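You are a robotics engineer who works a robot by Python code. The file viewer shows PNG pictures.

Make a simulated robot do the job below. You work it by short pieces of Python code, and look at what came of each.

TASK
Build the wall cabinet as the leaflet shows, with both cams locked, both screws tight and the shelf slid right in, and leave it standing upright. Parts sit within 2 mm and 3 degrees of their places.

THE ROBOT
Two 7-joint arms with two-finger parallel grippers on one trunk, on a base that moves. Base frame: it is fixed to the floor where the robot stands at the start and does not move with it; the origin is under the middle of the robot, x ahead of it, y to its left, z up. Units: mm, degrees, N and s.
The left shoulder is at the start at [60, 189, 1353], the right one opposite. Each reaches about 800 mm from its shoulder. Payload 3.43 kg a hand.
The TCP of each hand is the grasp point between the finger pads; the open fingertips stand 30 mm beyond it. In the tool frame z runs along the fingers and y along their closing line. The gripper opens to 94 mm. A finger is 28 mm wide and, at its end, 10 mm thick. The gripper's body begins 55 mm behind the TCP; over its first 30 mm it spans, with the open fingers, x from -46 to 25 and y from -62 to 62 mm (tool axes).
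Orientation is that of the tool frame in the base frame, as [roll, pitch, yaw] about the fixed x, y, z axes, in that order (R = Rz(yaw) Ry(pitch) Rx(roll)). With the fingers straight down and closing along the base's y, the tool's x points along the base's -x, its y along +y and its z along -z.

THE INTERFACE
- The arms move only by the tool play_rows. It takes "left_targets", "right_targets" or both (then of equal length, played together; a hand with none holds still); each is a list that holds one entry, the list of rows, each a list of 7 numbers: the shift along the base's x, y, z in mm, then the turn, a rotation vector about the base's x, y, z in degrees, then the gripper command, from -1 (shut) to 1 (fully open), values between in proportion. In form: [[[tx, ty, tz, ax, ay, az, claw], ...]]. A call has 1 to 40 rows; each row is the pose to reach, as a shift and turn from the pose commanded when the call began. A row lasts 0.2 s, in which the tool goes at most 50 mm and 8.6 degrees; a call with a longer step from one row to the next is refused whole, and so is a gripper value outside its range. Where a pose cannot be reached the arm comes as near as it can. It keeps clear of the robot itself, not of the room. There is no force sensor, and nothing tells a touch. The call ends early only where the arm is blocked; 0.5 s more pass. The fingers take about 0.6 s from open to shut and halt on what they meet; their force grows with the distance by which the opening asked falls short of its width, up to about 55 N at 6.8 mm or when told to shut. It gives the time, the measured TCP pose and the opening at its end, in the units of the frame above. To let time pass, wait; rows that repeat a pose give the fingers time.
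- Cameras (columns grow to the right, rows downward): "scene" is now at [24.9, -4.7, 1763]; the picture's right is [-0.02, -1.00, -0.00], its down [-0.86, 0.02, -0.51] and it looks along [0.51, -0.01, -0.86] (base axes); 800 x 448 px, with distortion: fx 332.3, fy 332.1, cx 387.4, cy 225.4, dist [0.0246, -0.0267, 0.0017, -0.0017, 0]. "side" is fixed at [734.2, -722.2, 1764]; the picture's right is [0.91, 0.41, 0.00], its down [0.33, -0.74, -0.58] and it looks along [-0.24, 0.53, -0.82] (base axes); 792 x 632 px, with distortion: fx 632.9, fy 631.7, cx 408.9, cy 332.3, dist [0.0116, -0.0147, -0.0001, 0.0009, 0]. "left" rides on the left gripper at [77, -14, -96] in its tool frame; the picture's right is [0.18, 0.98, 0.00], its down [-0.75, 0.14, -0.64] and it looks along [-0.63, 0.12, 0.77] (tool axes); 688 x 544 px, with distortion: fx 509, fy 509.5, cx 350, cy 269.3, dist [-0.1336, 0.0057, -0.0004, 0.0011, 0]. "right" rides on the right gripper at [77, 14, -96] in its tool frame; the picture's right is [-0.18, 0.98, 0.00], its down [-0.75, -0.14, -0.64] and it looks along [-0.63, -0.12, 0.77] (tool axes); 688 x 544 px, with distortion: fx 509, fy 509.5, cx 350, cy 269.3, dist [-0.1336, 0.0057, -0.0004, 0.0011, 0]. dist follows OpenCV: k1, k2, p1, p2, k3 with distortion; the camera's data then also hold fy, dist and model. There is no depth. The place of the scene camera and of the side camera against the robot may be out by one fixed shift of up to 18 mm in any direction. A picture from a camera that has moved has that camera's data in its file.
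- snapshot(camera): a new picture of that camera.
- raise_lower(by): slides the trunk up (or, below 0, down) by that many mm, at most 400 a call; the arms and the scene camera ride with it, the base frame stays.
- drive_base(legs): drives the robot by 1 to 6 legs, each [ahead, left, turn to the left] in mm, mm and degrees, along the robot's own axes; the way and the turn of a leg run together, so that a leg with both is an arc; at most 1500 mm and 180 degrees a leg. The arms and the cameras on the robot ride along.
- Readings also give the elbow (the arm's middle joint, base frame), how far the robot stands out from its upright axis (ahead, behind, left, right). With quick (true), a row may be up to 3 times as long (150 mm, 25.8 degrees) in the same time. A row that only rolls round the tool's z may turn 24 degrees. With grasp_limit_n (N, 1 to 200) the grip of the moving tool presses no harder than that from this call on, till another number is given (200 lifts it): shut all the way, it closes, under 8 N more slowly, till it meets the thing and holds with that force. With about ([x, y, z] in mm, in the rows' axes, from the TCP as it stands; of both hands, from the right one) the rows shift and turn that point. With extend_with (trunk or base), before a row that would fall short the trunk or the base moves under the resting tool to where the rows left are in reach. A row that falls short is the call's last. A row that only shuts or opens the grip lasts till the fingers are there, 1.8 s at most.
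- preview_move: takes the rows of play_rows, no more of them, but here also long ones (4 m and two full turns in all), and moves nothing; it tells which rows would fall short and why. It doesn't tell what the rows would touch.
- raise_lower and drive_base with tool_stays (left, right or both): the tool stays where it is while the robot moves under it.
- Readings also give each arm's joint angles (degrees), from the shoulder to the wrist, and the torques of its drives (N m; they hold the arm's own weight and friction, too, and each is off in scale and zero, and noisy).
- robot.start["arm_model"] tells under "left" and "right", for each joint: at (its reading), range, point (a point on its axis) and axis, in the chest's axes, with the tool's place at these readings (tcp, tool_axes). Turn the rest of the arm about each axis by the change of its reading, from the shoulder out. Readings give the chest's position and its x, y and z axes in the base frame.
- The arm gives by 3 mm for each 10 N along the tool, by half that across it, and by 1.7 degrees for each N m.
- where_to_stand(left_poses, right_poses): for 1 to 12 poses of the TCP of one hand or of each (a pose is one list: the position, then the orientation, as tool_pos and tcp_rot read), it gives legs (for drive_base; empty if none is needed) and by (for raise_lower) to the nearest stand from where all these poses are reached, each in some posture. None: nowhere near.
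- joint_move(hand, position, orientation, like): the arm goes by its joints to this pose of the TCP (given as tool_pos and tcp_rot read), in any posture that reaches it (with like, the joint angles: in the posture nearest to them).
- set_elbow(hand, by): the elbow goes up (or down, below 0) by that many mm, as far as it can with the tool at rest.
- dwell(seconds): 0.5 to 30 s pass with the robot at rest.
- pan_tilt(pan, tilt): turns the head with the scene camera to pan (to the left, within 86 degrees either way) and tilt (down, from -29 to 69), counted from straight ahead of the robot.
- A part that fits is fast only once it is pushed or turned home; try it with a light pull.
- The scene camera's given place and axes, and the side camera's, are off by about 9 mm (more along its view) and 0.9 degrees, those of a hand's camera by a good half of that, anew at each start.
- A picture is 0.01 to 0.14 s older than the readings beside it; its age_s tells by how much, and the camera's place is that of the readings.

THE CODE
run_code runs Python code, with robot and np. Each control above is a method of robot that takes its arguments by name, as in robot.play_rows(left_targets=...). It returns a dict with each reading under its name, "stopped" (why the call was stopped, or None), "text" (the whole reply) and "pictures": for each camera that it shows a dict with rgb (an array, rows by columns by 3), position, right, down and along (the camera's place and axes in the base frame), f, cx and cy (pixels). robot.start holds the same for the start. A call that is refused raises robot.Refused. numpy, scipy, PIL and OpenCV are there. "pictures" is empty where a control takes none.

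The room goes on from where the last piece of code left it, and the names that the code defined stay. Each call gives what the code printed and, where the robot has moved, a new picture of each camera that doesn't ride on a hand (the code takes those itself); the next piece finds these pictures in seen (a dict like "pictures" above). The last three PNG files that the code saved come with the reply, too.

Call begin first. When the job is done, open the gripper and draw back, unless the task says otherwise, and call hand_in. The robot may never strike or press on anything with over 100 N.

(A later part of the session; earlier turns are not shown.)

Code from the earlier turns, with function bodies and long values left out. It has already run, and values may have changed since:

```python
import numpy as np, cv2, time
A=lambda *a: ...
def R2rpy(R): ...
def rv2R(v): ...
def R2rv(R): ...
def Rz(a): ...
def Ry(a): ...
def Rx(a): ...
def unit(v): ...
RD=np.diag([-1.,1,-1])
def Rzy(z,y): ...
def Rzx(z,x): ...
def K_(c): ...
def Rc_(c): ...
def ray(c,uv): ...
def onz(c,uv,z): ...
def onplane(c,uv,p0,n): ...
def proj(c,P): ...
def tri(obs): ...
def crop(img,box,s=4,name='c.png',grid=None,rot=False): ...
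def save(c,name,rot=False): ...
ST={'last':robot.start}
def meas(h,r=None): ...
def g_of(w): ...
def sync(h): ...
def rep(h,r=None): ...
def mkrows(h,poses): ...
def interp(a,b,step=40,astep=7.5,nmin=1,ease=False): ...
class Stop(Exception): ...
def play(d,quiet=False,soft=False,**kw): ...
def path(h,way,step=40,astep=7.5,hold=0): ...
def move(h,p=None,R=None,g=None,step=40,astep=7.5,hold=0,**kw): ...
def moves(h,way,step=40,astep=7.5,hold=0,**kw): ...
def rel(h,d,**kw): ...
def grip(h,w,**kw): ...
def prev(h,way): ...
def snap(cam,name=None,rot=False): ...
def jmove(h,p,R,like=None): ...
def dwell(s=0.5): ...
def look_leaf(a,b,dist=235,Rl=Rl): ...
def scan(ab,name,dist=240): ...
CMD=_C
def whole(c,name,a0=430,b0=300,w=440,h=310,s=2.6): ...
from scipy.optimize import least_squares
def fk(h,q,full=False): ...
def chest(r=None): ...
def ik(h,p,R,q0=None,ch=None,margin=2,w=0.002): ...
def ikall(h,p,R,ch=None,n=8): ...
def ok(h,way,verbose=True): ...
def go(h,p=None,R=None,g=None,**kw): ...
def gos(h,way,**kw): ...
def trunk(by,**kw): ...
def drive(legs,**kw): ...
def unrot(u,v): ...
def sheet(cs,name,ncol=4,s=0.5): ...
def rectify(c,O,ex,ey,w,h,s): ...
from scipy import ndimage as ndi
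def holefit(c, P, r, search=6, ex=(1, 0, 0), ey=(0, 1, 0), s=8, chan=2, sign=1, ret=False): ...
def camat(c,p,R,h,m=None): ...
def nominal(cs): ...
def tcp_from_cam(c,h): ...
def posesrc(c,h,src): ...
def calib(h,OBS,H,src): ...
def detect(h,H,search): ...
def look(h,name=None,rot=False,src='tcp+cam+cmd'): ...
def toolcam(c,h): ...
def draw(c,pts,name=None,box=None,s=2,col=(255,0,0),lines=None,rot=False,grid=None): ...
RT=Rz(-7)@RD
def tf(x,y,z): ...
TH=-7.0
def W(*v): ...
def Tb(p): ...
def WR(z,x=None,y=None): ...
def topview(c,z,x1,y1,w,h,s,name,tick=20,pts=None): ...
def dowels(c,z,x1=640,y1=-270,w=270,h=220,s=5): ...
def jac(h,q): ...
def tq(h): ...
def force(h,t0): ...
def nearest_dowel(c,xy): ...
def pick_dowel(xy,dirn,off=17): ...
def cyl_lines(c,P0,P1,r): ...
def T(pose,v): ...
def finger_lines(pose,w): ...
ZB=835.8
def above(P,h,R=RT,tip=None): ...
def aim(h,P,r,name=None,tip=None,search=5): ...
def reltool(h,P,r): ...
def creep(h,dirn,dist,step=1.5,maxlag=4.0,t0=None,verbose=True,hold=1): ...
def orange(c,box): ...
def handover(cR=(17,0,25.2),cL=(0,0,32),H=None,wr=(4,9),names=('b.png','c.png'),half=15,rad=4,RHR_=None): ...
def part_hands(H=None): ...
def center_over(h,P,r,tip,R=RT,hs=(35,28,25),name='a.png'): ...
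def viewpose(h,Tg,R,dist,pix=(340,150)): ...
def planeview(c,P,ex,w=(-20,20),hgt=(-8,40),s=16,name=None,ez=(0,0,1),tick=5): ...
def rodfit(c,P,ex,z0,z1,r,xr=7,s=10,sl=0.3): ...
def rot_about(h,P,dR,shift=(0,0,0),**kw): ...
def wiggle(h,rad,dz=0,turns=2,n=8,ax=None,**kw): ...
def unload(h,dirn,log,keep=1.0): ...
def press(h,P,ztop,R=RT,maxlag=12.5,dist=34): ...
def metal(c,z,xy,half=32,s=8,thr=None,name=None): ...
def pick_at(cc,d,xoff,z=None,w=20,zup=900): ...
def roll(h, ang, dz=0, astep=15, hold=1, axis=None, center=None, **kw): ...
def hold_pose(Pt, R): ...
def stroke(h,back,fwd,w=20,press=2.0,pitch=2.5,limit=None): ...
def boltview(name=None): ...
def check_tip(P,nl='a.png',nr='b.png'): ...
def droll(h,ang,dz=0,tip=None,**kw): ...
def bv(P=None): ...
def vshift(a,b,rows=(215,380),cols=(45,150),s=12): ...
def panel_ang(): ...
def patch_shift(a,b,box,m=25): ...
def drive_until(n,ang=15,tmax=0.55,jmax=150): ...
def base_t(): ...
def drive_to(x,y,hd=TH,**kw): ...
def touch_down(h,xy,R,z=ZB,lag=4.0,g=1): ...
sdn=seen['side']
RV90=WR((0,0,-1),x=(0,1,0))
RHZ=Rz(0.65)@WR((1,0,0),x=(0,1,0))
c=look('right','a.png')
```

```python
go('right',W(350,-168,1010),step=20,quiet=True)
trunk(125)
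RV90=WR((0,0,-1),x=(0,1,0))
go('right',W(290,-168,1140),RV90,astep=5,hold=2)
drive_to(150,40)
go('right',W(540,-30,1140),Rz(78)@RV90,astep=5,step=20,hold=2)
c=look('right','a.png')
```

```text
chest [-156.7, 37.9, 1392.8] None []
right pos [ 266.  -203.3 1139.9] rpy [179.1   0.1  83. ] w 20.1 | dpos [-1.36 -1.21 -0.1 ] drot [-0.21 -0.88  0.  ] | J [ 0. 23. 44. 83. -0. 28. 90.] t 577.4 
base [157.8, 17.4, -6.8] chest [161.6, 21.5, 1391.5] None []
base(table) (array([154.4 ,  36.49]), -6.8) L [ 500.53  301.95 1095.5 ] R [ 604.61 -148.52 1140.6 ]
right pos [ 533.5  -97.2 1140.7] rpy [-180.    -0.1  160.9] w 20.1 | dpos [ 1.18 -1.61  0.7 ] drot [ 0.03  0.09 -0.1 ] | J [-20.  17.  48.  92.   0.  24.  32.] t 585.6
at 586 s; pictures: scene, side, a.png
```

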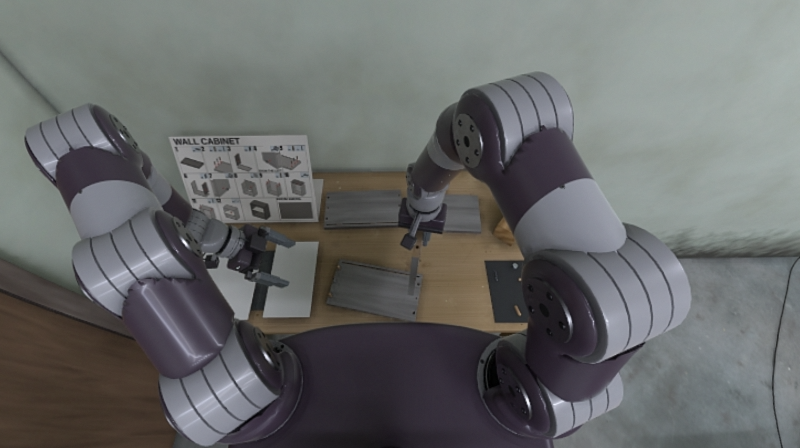

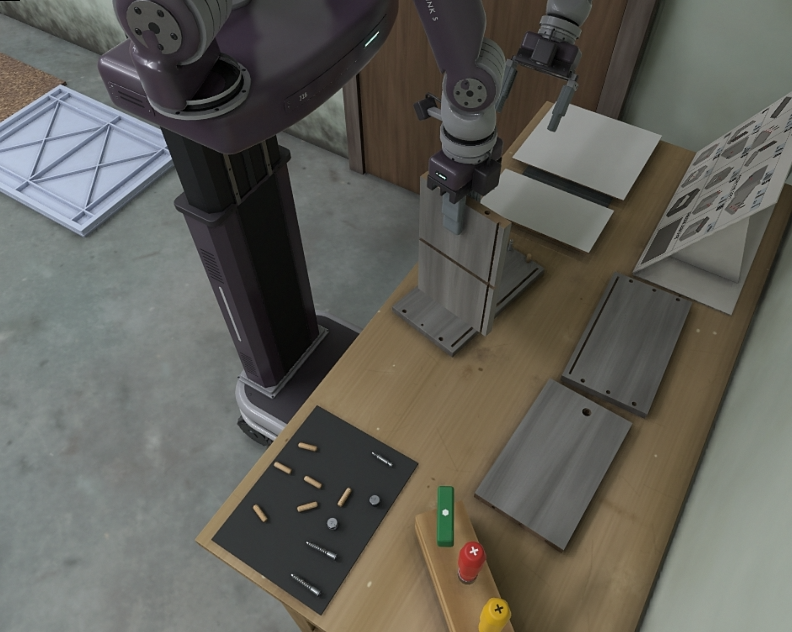

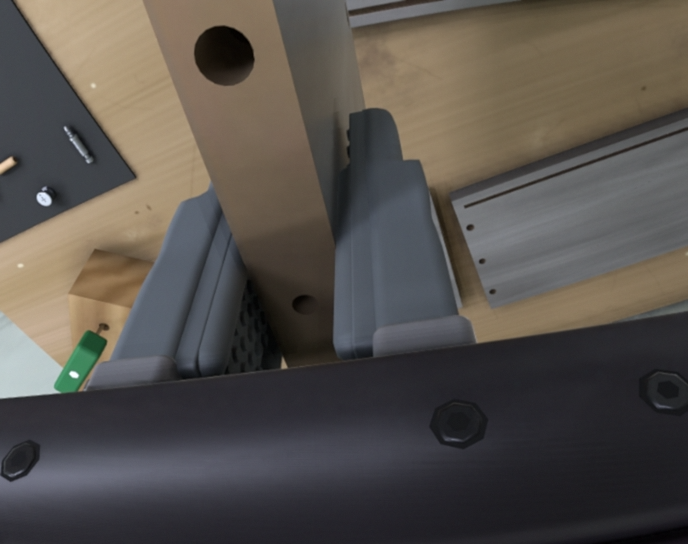

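```python
lib6=r'''
FMASK={}
def edgefit(items,pose0,dof=(0,1,2,3,4,5),search=(6,3,2),prior=None,verbose=True,minmag=2.0):
    """items: list of (cam, list of polylines in model coords). pose=(p,R). dof: tx,ty,tz (model axes), rx,ry,rz (deg)"""
    p0,R0=pose0; x=np.zeros(6); dof=list(dof)
    def pose(x): return p0+R0@x[:3],R0@rv2R(x[3:])
    data=[]
    for c,segs in items:
        im=ndi.gaussian_filter(c['rgb'].astype(float),(0.6,0.6,0)); P=[];D=[];I=[]
        for k,L in enumerate(segs):
            L=A(L)
            for a,b in zip(L[:-1],L[1:]):
                n=max(1,int(np.linalg.norm(b-a)/2.5))
                for t in (np.arange(n)+.5)/n: P.append(a+(b-a)*t); D.append(unit(b-a)); I.append(k)
        data.append((c,im,A(P),A(D),np.array(I)))
    for sr in search:
        p,R=pose(x); ms=[]
        for c,im,P,D,I in data:
            Pw=P@R.T+p; uv=proj(c,Pw); t=proj(c,Pw+D@R.T*0.5)-uv; t/=np.linalg.norm(t,axis=1)[:,None]; n=np.c_[-t[:,1],t[:,0]]
            ss=np.arange(-sr-1,sr+1.01,.25); pr=0
            for o in (-2,-1,0,1,2):
                Q=uv[:,None]+n[:,None]*ss[None,:,None]+t[:,None]*o
                pr=pr+np.stack([ndi.map_coordinates(im[...,k],[Q[...,1],Q[...,0]],order=1,mode='nearest') for k in range(3)],-1)/5
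            g=np.linalg.norm(pr[:,8:]-pr[:,:-8],axis=-1)/2; s2=ss[4:-4]; gw=g*np.exp(-.5*(s2/(sr*1.2))**2); k=gw.argmax(1); mag=g[np.arange(len(k)),k]
            okk=(mag>minmag)&(k>0)&(k<len(s2)-1)&(uv[:,0]>4)&(uv[:,0]<im.shape[1]-5)&(uv[:,1]>4)&(uv[:,1]<im.shape[0]-5)&(((Pw-c['position'])@c['along'])>20)
            if 'hand' in c: okk&=uv[:,1]<(300+uv[:,0]*0.126 if c['hand']=='left' else 393-uv[:,0]*0.125)
            ms.append((c,P[okk],(uv+n*s2[k][:,None])[okk],n[okk],I[okk]))
        def f(y):
            xx=x.copy(); xx[dof]=y; p,R=pose(xx)
            r=[((proj(c,P@R.T+p)-m)*n).sum(1) for c,P,m,n,I in ms if len(P)]
            return np.concatenate(r+[y*(A(prior)[dof] if prior is not None else 0.02)])
        s=least_squares(f,x[dof],loss='cauchy',f_scale=0.5); x[dof]=s.x
    if verbose:
        p,R=pose(x); print('fit dx',x)
        for c,P,m,n,I in ms:
            if len(P):
                r=((proj(c,P@R.T+p)-m)*n).sum(1); print('  ',[(int(k),int((I==k).sum()),round(float(np.median(r[I==k])),1),round(float(np.median(np.abs(r[I==k]))),1)) for k in sorted(set(I))])
    return pose(x)
def circ(c,r,ax,n=20):
    t=np.linspace(0,2*np.pi,n+1); e=np.eye(3); a,b=[e[i] for i in range(3) if i!=ax]
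    return A(c)+r*(np.outer(np.cos(t),a)+np.outer(np.sin(t),b))
def xf(pose,segs): return [A(L)@pose[1].T+pose[0] for L in segs]
def pinv(a): return -a[1].T@a[0],a[1].T
def pmul(a,b): return a[0]+a[1]@b[0],a[1]@b[1]
def pshow(nm,a): print(nm,'table pos',Tb(a[0]),'rotvec',R2rv(Rz(-TH)@a[1]))
'''
open('lib6.py','w').write(lib6); exec(lib6)
BP=(W(547,210,ZB),Rz(TH-12))
def RO(a,yaw=0):
    a=np.radians(a); return Rz(yaw)@WR((0,-np.sin(a),-np.cos(a)),x=(0,np.cos(a),-np.sin(a)))
go('right',W(560,-40,1140),quiet=True)
R1=RO(22,-12)
go('left',viewpose('left',T(BP,(5,-15,0)),R1,260,(350,140)),R1,hold=5)
c1=look('left')
SB1=[[(-70,8,0),(80,8,0)],[(-70,8,0),(-70,-150,0)],[(80,8,0),(80,-150,0)],[(-70,8,-16),(80,8,-16)]]
BP=edgefit([(c1,SB1[:3])],BP,dof=(0,1,5),search=(12,6,3,2)); pshow('B',BP)
draw(c1,[T(BP,(0,0,27)),T(BP,(45,0,18)),T(BP,(-45,0,18))],'a.png',(100,0,600,340),2.4,lines=xf(BP,SB1),rot=True)
```

```text
left pos [593.7 215.7 947.3] rpy [-179.8   22.2   71.1] w 94.2 | dpos [ 1.91  0.78 -0.5 ] drot [-0.13  0.24  0.02] | J [  20.   78.    7.   87. -135.  -27.   15.] t 588.4 
fit dx [-1.9  -0.54  0.    0.    0.   -0.46]
   [(0, 60, 0.1, 0.6), (1, 63, 0.5, 0.5), (2, 63, -0.3, 0.3)]
B table pos [545.03 209.87 835.8 ] rotvec [  0.     0.   -12.46]
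at 588 s; pictures: scene, side, a.png
```

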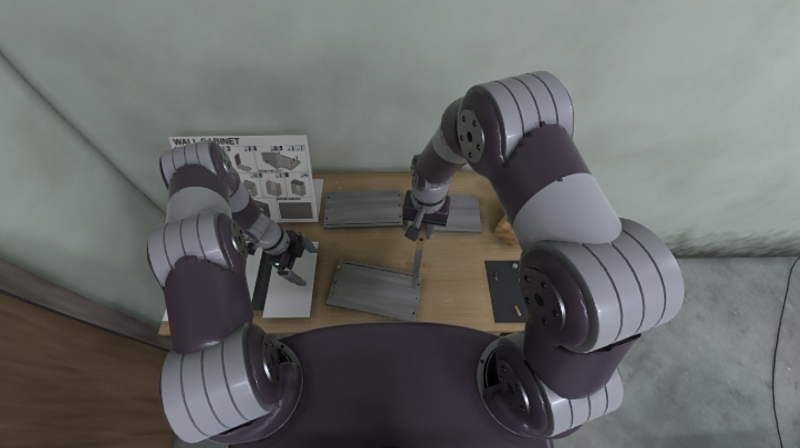

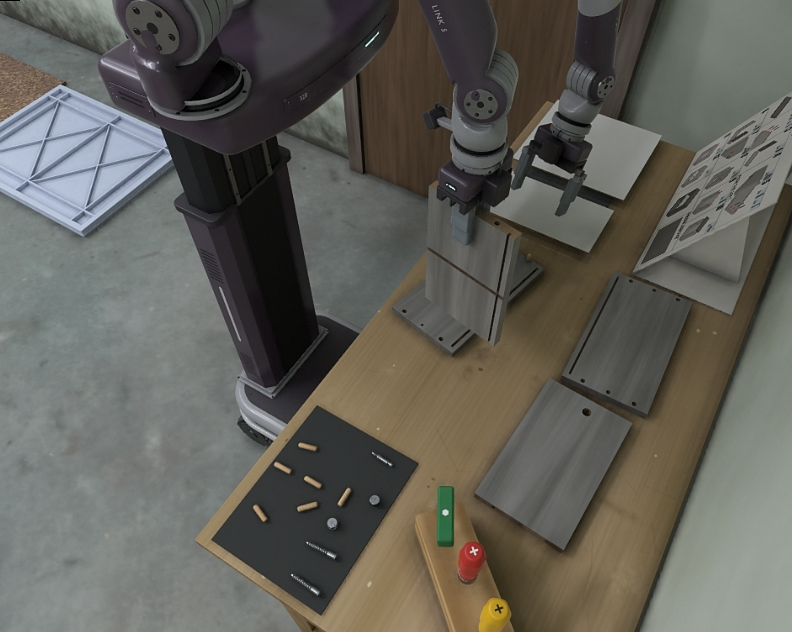

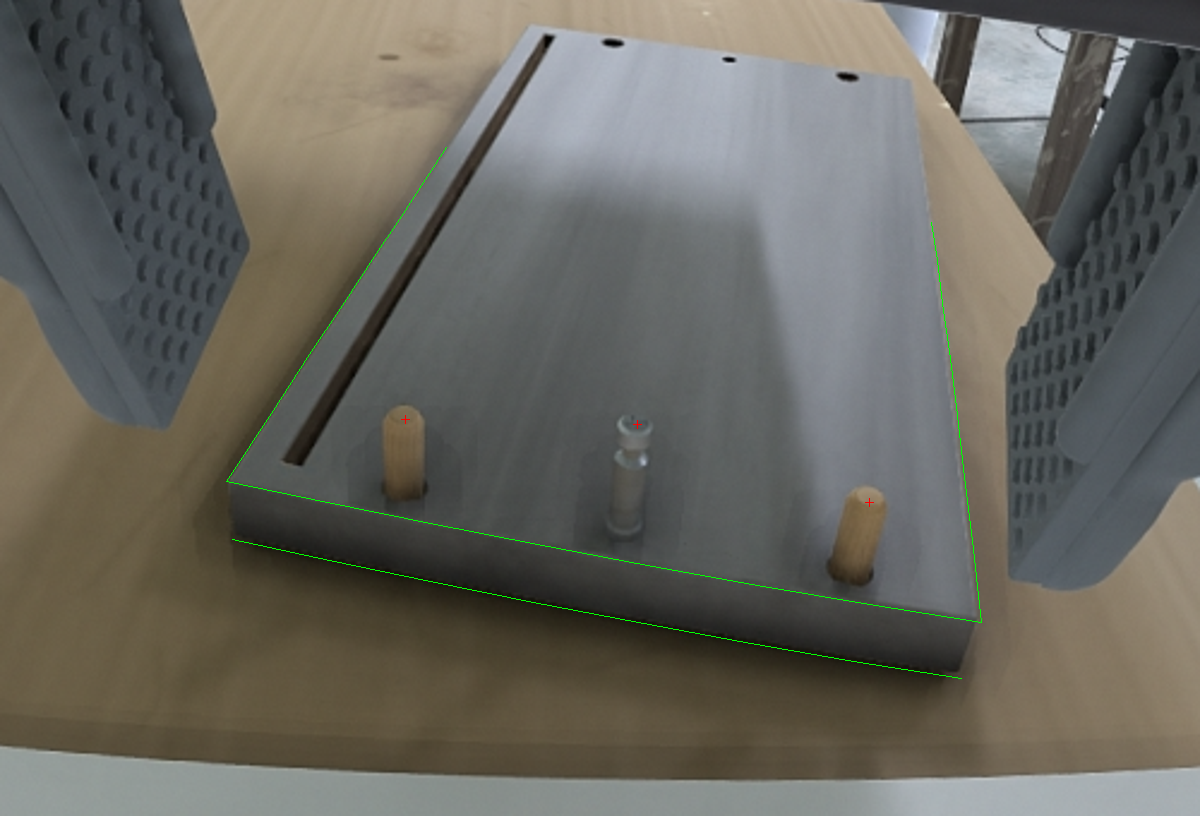

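```python
LS=249.0
SinT=(A(0,0,LS-19.5),RD.copy())   # side frame in tool frame
def tool_for(obj,objInT): return pmul(obj,pinv(objInT))
R2=RO(38,-12)
go('left',viewpose('left',T(BP,(5,8,15)),R2,250,(350,150)),R2,hold=1)
tp=tool_for((T(BP,(0,0,65)),BP[1]),SinT); print(Tb(tp[0]))
go('right',*tp,step=25,astep=5,quiet=True)
tp=tool_for((T(BP,(0,0,38)),BP[1]),SinT)
go('right',*tp,step=8,hold=8)
cl=look('left'); cr=look('right')
SP=pmul(cr['pose'],SinT)
SS=[[(-70,8,0),(80,8,0)],[(-70,8,0),(-70,8,70)],[(80,8,0),(80,8,70)],circ((0,8,24),7.5,1)]
draw(cl,[],'a.png',(100,0,600,340),2.4,lines=xf(BP,SB1)+xf(SP,SS),rot=True)
draw(cr,[],'b.png',(280,0,440,140),6,lines=xf(BP,SB1[:1])+xf(SP,SS[:1]),grid=20)
```

```text
left pos [604.1 256.4 924.8] rpy [-179.7   38.1   70.8] w 94.2 | dpos [0.22 0.49 0.21] drot [-0.02  0.26 -0.38] | J [  30.   96.   -1.   64. -146.  -54.   19.] t 589.7 
[ 545.03  209.87 1130.3 ]
right pos [ 568.4  140.8 1104.5] rpy [-179.9   -0.1  160.4] w 20.1 | dpos [ 1.85 -1.08  1.2 ] drot [-0.06  0.13 -0.14] | J [-47.  49.  31.  59.   0.  41.  60.] t 595.4
at 595 s; pictures: scene, side, a.png, b.png
```

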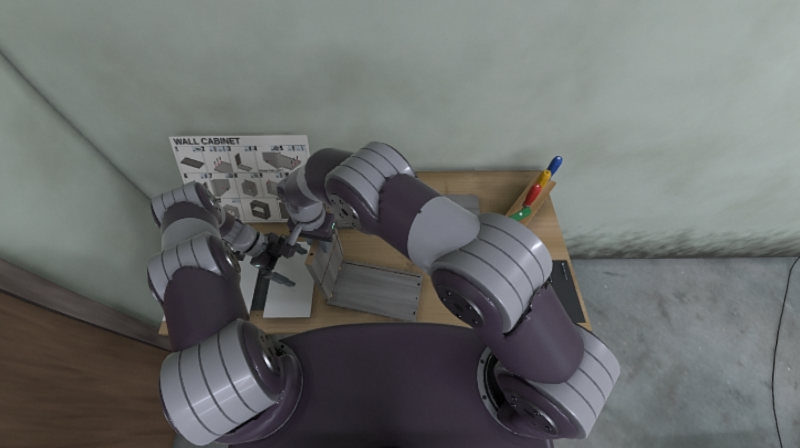

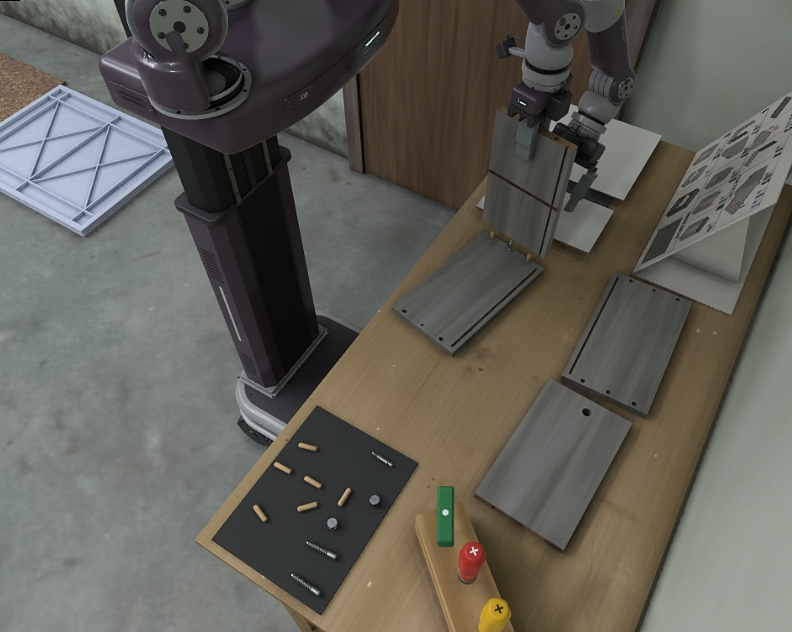

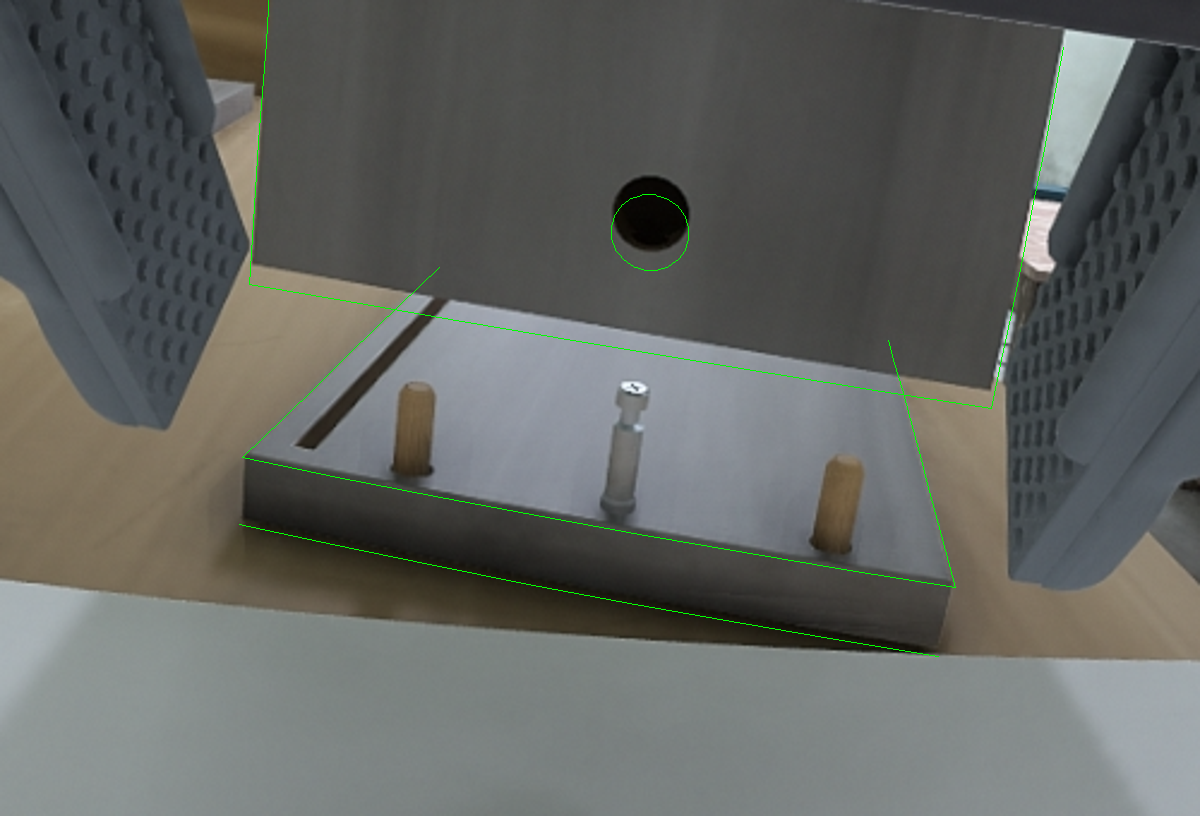

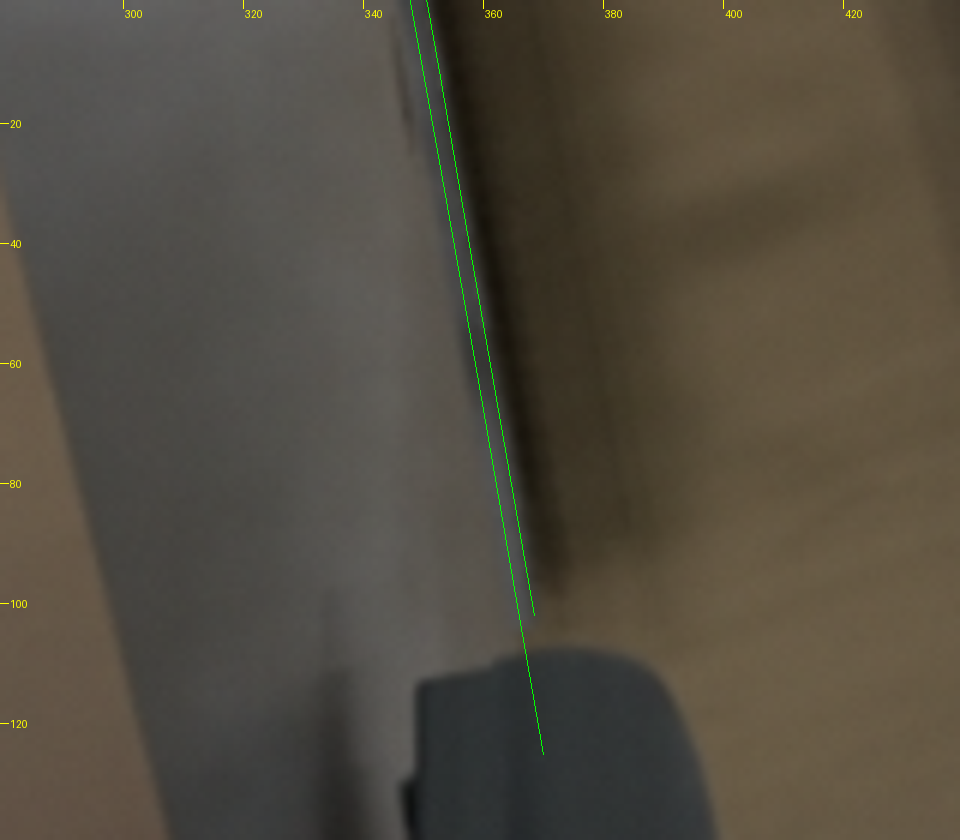

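```python
cA=cl
R3=RO(30,42); p3=viewpose('left',T(BP,(-55,8,15)),R3,230,(350,150)); print(Tb(p3),ik('left',p3,R3))
Rm=RO(34,15); pm=viewpose('left',T(BP,(-30,8,25)),Rm,260,(350,150))
gos('left',[(pm,Rm),(p3,R3)],hold=6,step=25,astep=5)
cB=look('left'); cr=look('right')
LS=245.2; SinT=(A(0,0,LS-19.5),RD.copy()); SP=pmul(cr['pose'],SinT)
SSb=SS+[[(-70,8,0),(-70,-8,0),(-70,-8,70)]]
SBb=SB1+[[(-70,8,0),(-70,8,-16)]]
draw(cB,[],'a.png',(100,0,600,340),2.4,lines=xf(BP,SBb)+xf(SP,SSb),rot=True)
```

```text
[432.95 288.28 928.7 ] (array([ 41.09,  67.67,  41.99,  95.73, -52.61, -38.83, -43.51]), 0.001959520639770134)
left pos [465.3 233.8 928.2] rpy [-179.8   29.9  124.9] w 94.2 | dpos [ 0.45  0.44 -0.5 ] drot [-0.02  0.2  -0.2 ] | J [ 41.  68.  41.  96. -53. -39. -43.] t 599.1
at 599 s; pictures: scene, side, a.png
```

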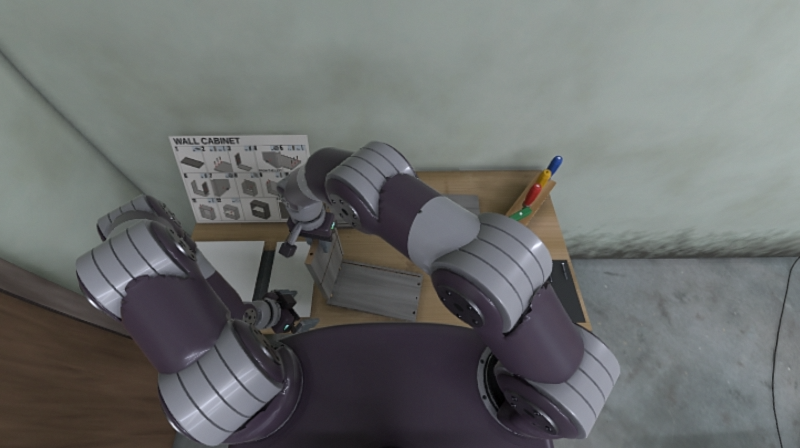

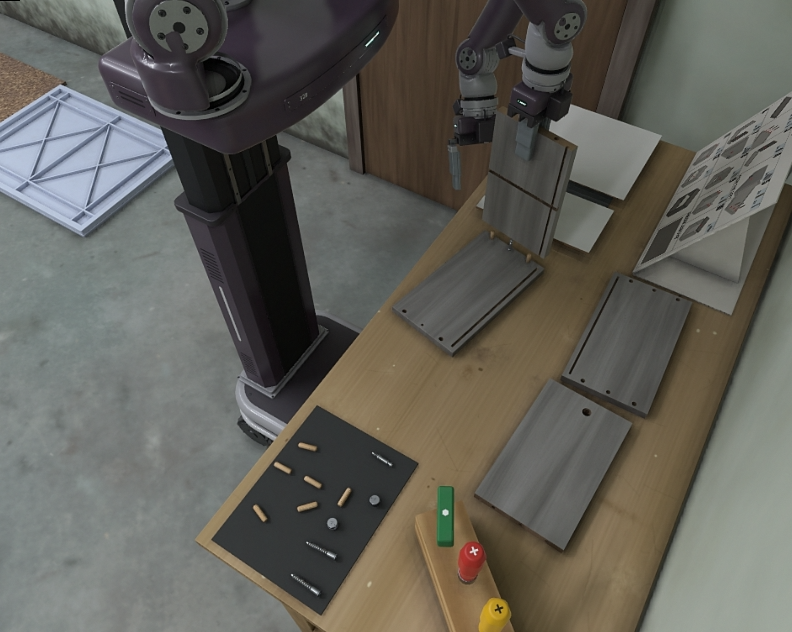

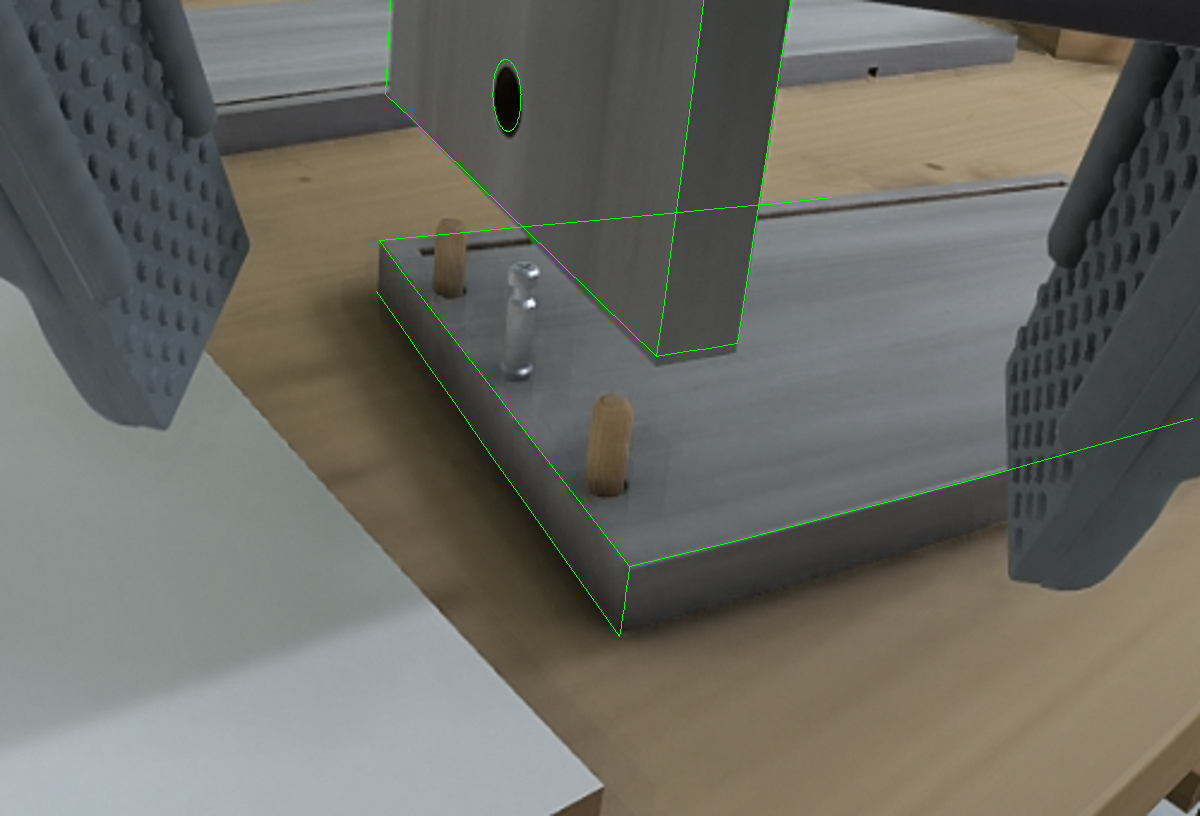

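```python
def anchor(c,pose,segs,prior=(0.7,0.7,0.7,4,4,4),search=(4,2,2),verbose=True):
    # move the camera so that the model at 'pose' fits the picture
    q=edgefit([(c,segs)],pose,prior=prior,search=search,verbose=verbose)
    D=pmul(pose,pinv(q)); d=dict(c); d['position']=D[0]+D[1]@c['position']
    for k in('right','down','along'): d[k]=D[1]@c[k]
    return d
def pegs(c,pose,items):
    out=[]; o=pinv(pose); cp=T(o,c['position'])
    for (x,y,z0,z1,r) in items:
        n=unit(np.cross(A(x,y,0)-cp,A(0,0,1)))*r
        out+=[[A(x,y,z0)+n,A(x,y,z1)+n],[A(x,y,z0)-n,A(x,y,z1)-n]]
    return out
PEG=[(45,0,3,16,3.9),(-45,0,3,16,3.9),(0,0,4,19,3.25)]
cA2=anchor(cA,BP,[[(-70,8,0),(80,8,0)],[(-70,8,-16),(-70,8,0),(-70,-100,0)],[(80,8,-16),(80,8,0),(80,-100,0)]]+pegs(cA,BP,PEG))
cB2=anchor(cB,BP,[[(-70,8,0),(80,8,0)],[(-70,8,0),(-70,-70,0)],[(80,8,-16),(80,8,0),(80,-25,0)],[(80,-120,0),(80,-260,0)]]+pegs(cB,BP,PEG))
SP2=edgefit([(cA2,SS),(cB2,[SS[0],SS[2],SS[3],SSb[4]])],SP,prior=(.05,.05,.05,3,1,1),search=(5,3,2))
Drel=pmul(pinv(BP),SP2); print('side in B',Drel[0],R2rv(Drel[1]))
draw(cB2,[],'a.png',(200,50,500,340),4,lines=xf(BP,SBb+pegs(cB,BP,PEG))+xf(SP2,SSb),rot=True)
draw(cA2,[],'b.png',(150,50,600,340),2.8,lines=xf(BP,SBb+pegs(cA,BP,PEG))+xf(SP2,SS),rot=True)
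```

```text
fit dx [ 0.19 -2.3   0.15  0.06  0.23 -0.13]
   [(0, 60, -0.0, 0.0), (1, 49, 0.0, 0.2), (2, 49, 0.0, 0.2), (3, 5, 0.5, 0.5), (4, 5, 0.8, 0.8), (5, 5, -0.7, 0.7), (6, 5, -0.2, 0.2), (7, 6, 0.3, 0.3), (8, 6, -0.1, 0.1)]
fit dx [ 0.24  0.02 -0.02  0.63  0.2  -0.31]
   [(0, 59, -0.3, 0.3), (1, 31, -0.5, 0.5), (2, 18, -0.0, 0.2), (3, 56, -0.2, 0.5), (4, 5, 0.5, 0.5), (5, 5, 0.7, 0.7), (6, 5, 0.5, 0.5), (7, 5, 0.5, 0.5), (8, 6, 0.9, 1.0), (9, 6, 0.2, 0.4)]
fit dx [ 0.04  0.45 -0.77 -0.08 -0.56  0.03]
   [(0, 60, -0.2, 0.2), (1, 27, -0.2, 0.2), (2, 26, 0.8, 0.8), (3, 20, -0.0, 0.2)]
   [(0, 60, 0.1, 0.2), (1, 14, -0.4, 0.4), (2, 20, -0.3, 0.5), (3, 29, -0.5, 0.5)]
side in B [ 0.85  0.25 41.74] [-0.14 -0.49 -0.06]
at 599 s; pictures: a.png, b.png
```

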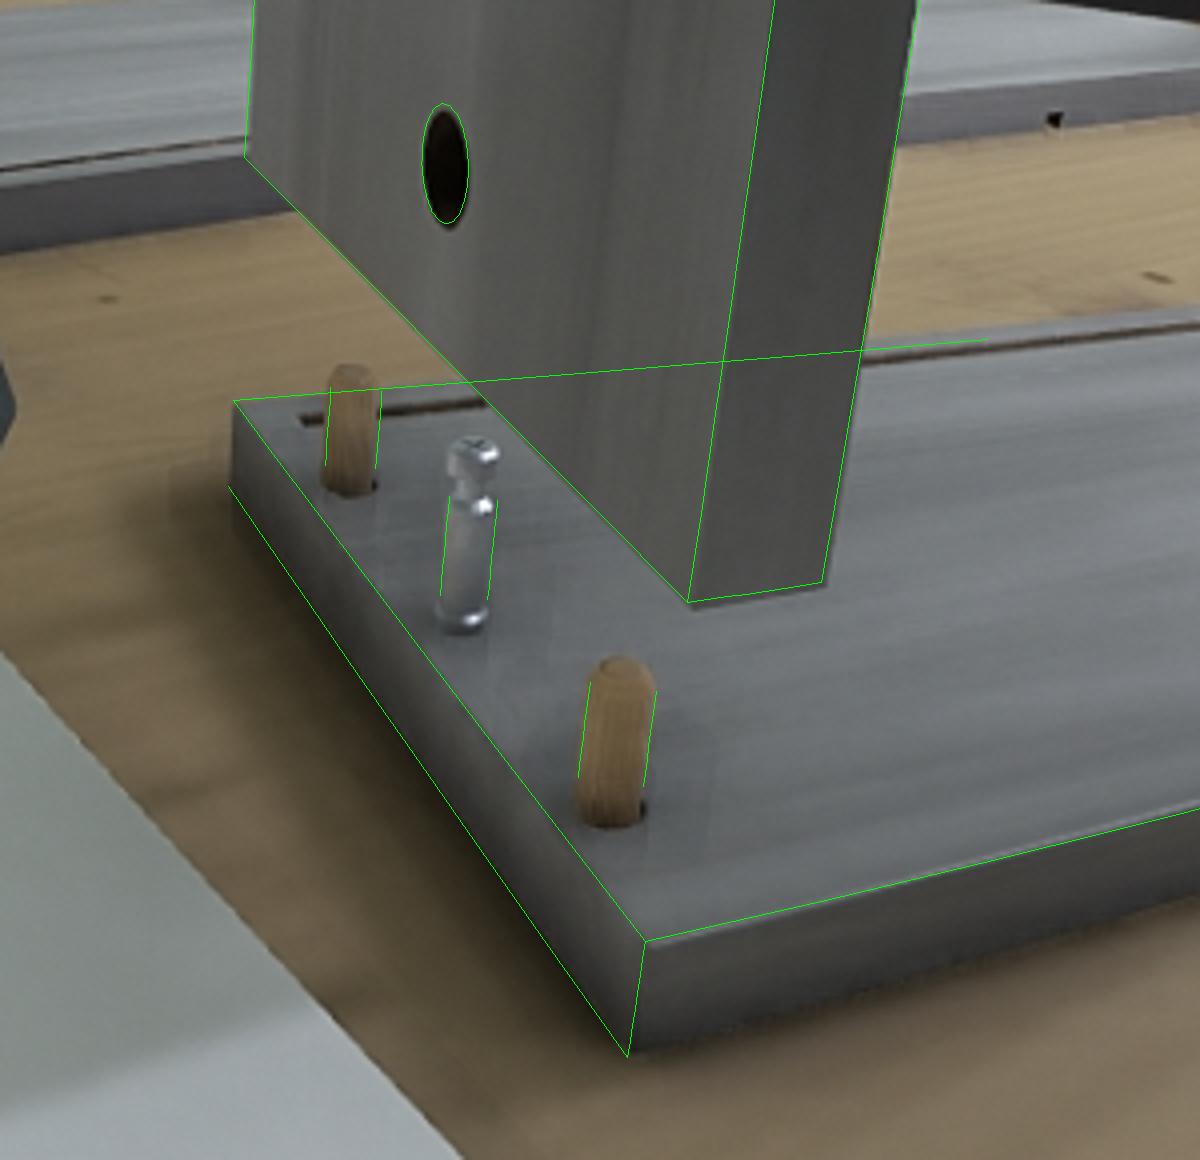

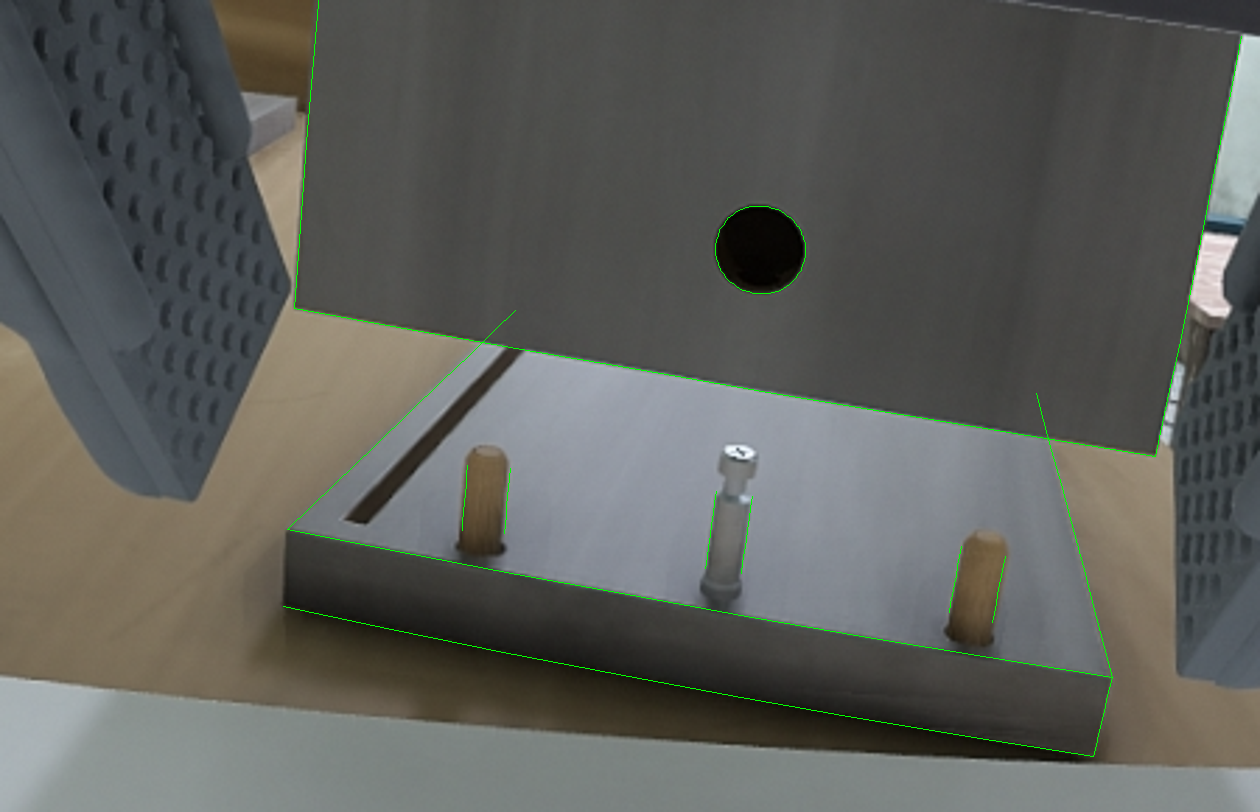

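```python
rot_about('right',SP2[0],rv2R(BP[1]@A(0,0.3,0)),BP[1]@A(-0.8,-0.25,-11),hold=4,step=4)
print('z-offset: bottom edge at', 41.74-11, 'for cmd z',CMD['right'][0][2])
Z0=CMD['right'][0][2]-30.74
log=creep('right',(0,0,-1),18,step=1.5,maxlag=3.2)
print('gap',meas('right')[0][2]-Z0-0.7)
cl=look('left'); crop(cl,(200,50,500,340),4,'a.png',rot=True)
```

```text
right pos [ 567.1  140.7 1091.9] rpy [-179.9   -0.1  160.4] w 20.1 | dpos [ 0.28 -0.82 -0.4 ] drot [-0.16 -0.16 -0.14] | J [-47.  50.  31.  58.   0.  40.  60.] t 600.6 
z-offset: bottom edge at 30.740000000000002 for cmd z 1092.3013493064234
1.5 lag 1.4 e [ 1.91 -0.36  1.44] F [ 0.  1. -1.] p [ 568.7  140.5 1092.4] w 20.1
3.0 lag 0.8 e [ 1.77 -1.36  0.78] F [-1.  0.  0.] p [ 568.2  140.3 1090.3] w 20.1
4.5 lag 0.2 e [ 0.66 -0.79  0.25] F [-1.  0.  1.] p [ 567.5  141.2 1087.9] w 20.1
6.0 lag 1.3 e [ 0.88 -0.2   1.26] F [-0. -1.  1.] p [ 567.7  141.2 1087. ] w 20.1
7.5 lag 0.7 e [ 1.31 -0.67  0.72] F [ 1.  0. -1.] p [ 568.2  140.7 1085.1] w 20.1
9.0 lag 1.0 e [ 1.07 -0.96  0.99] F [0. 0. 0.] p [ 568.2  140.4 1084.2] w 20.1
10.5 lag 0.1 e [0.59 0.06 0.09] F [-0.  0.  1.] p [ 566.9  141.5 1081.9] w 20.1
12.0 lag 0.1 e [ 1.62 -1.52  0.14] F [-0.  2. -0.] p [ 568.3  139.4 1080.5] w 20.1
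13.5 lag 1.4 e [ 0.58 -1.04  1.36] F [-1.  0.  1.] p [ 566.7  140.7 1080.4] w 20.1
15.0 lag 1.7 e [ 0.58 -0.88  1.66] F [1. 1. 2.] p [ 567.6  140.9 1078.6] w 20.1
16.5 lag 2.7 e [ 0.29 -1.2   2.72] F [2. 0. 5.] p [ 567.3  140.6 1078.1] w 20.1
18.0 lag 3.5 e [ 1.24 -0.03  3.45] F [1. 1. 6.] p [ 568.1  141.3 1077.4] w 20.1
gap 15.138650693576711
at 607 s; pictures: scene, side, a.png
```

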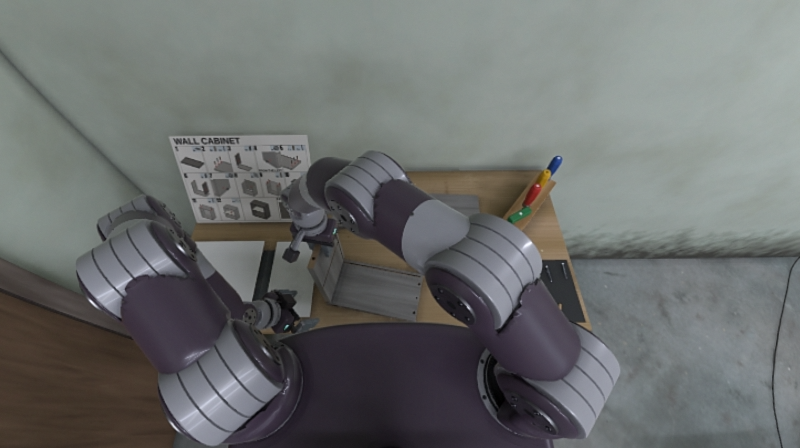

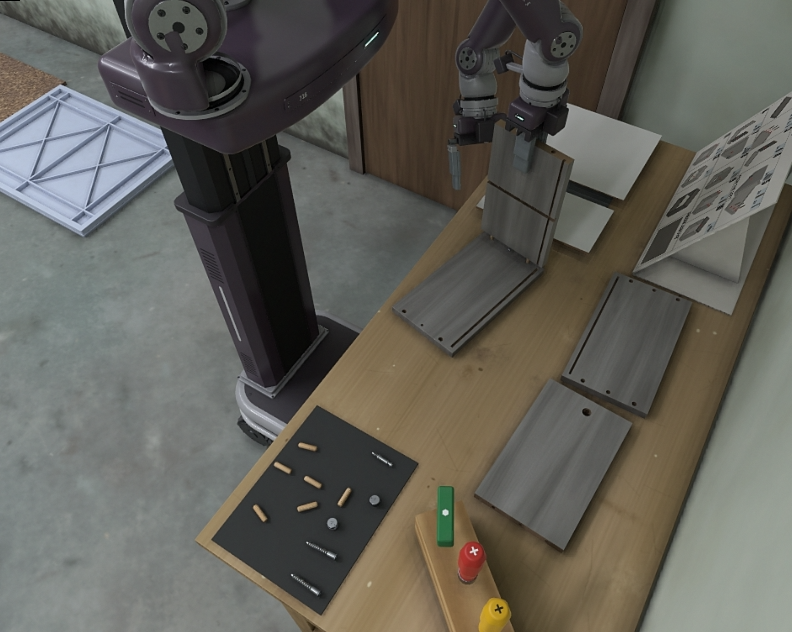

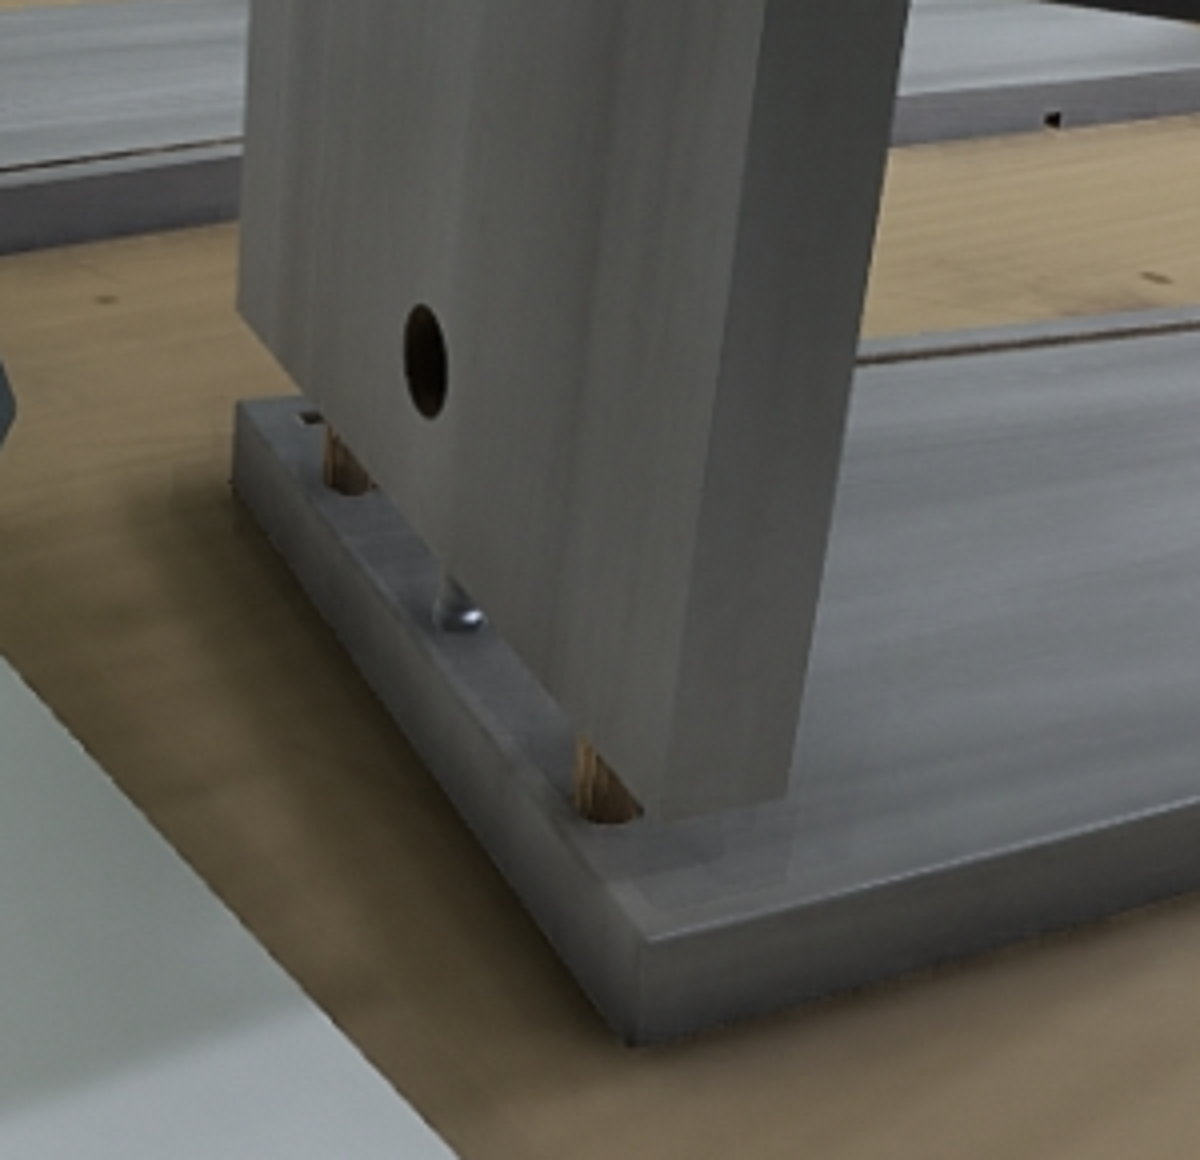

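```python
log=creep('right',(0,0,-1),30,step=2.5,maxlag=14)
print('gap',meas('right')[0][2]-Z0-0.7)
cl=look('left'); crop(cl,(200,50,500,340),4,'a.png',rot=True)
cr=look('right','b.png')
```

```text
2.5 lag 5.0 e [ 1.17 -0.95  5.03] F [-1. -1.  5.] p [ 567.9  140.9 1077.2] w 20.1
5.0 lag 7.1 e [0.67 0.17 7.12] F [-0. -1.  9.] p [ 566.8  142.1 1076.7] w 20.1
7.5 lag 8.7 e [ 0.85 -0.87  8.73] F [-1. -2. 13.] p [ 567.   140.4 1075.8] w 20.1
10.0 lag 10.5 e [ 0.78 -0.66 10.52] F [-1. -2. 16.] p [ 567.1  141.3 1074.4] w 20.1
12.5 lag 11.8 e [ 1.26 -0.58 11.84] F [ 0. -2. 18.] p [ 567.1  141.5 1073.9] w 20.1
15.0 lag 14.3 e [ 1.    0.61 14.31] F [-1. -4. 23.] p [ 567.3  142.  1073. ] w 20.1
gap 10.73865069357662
at 611 s; pictures: scene, side, a.png, b.png
```

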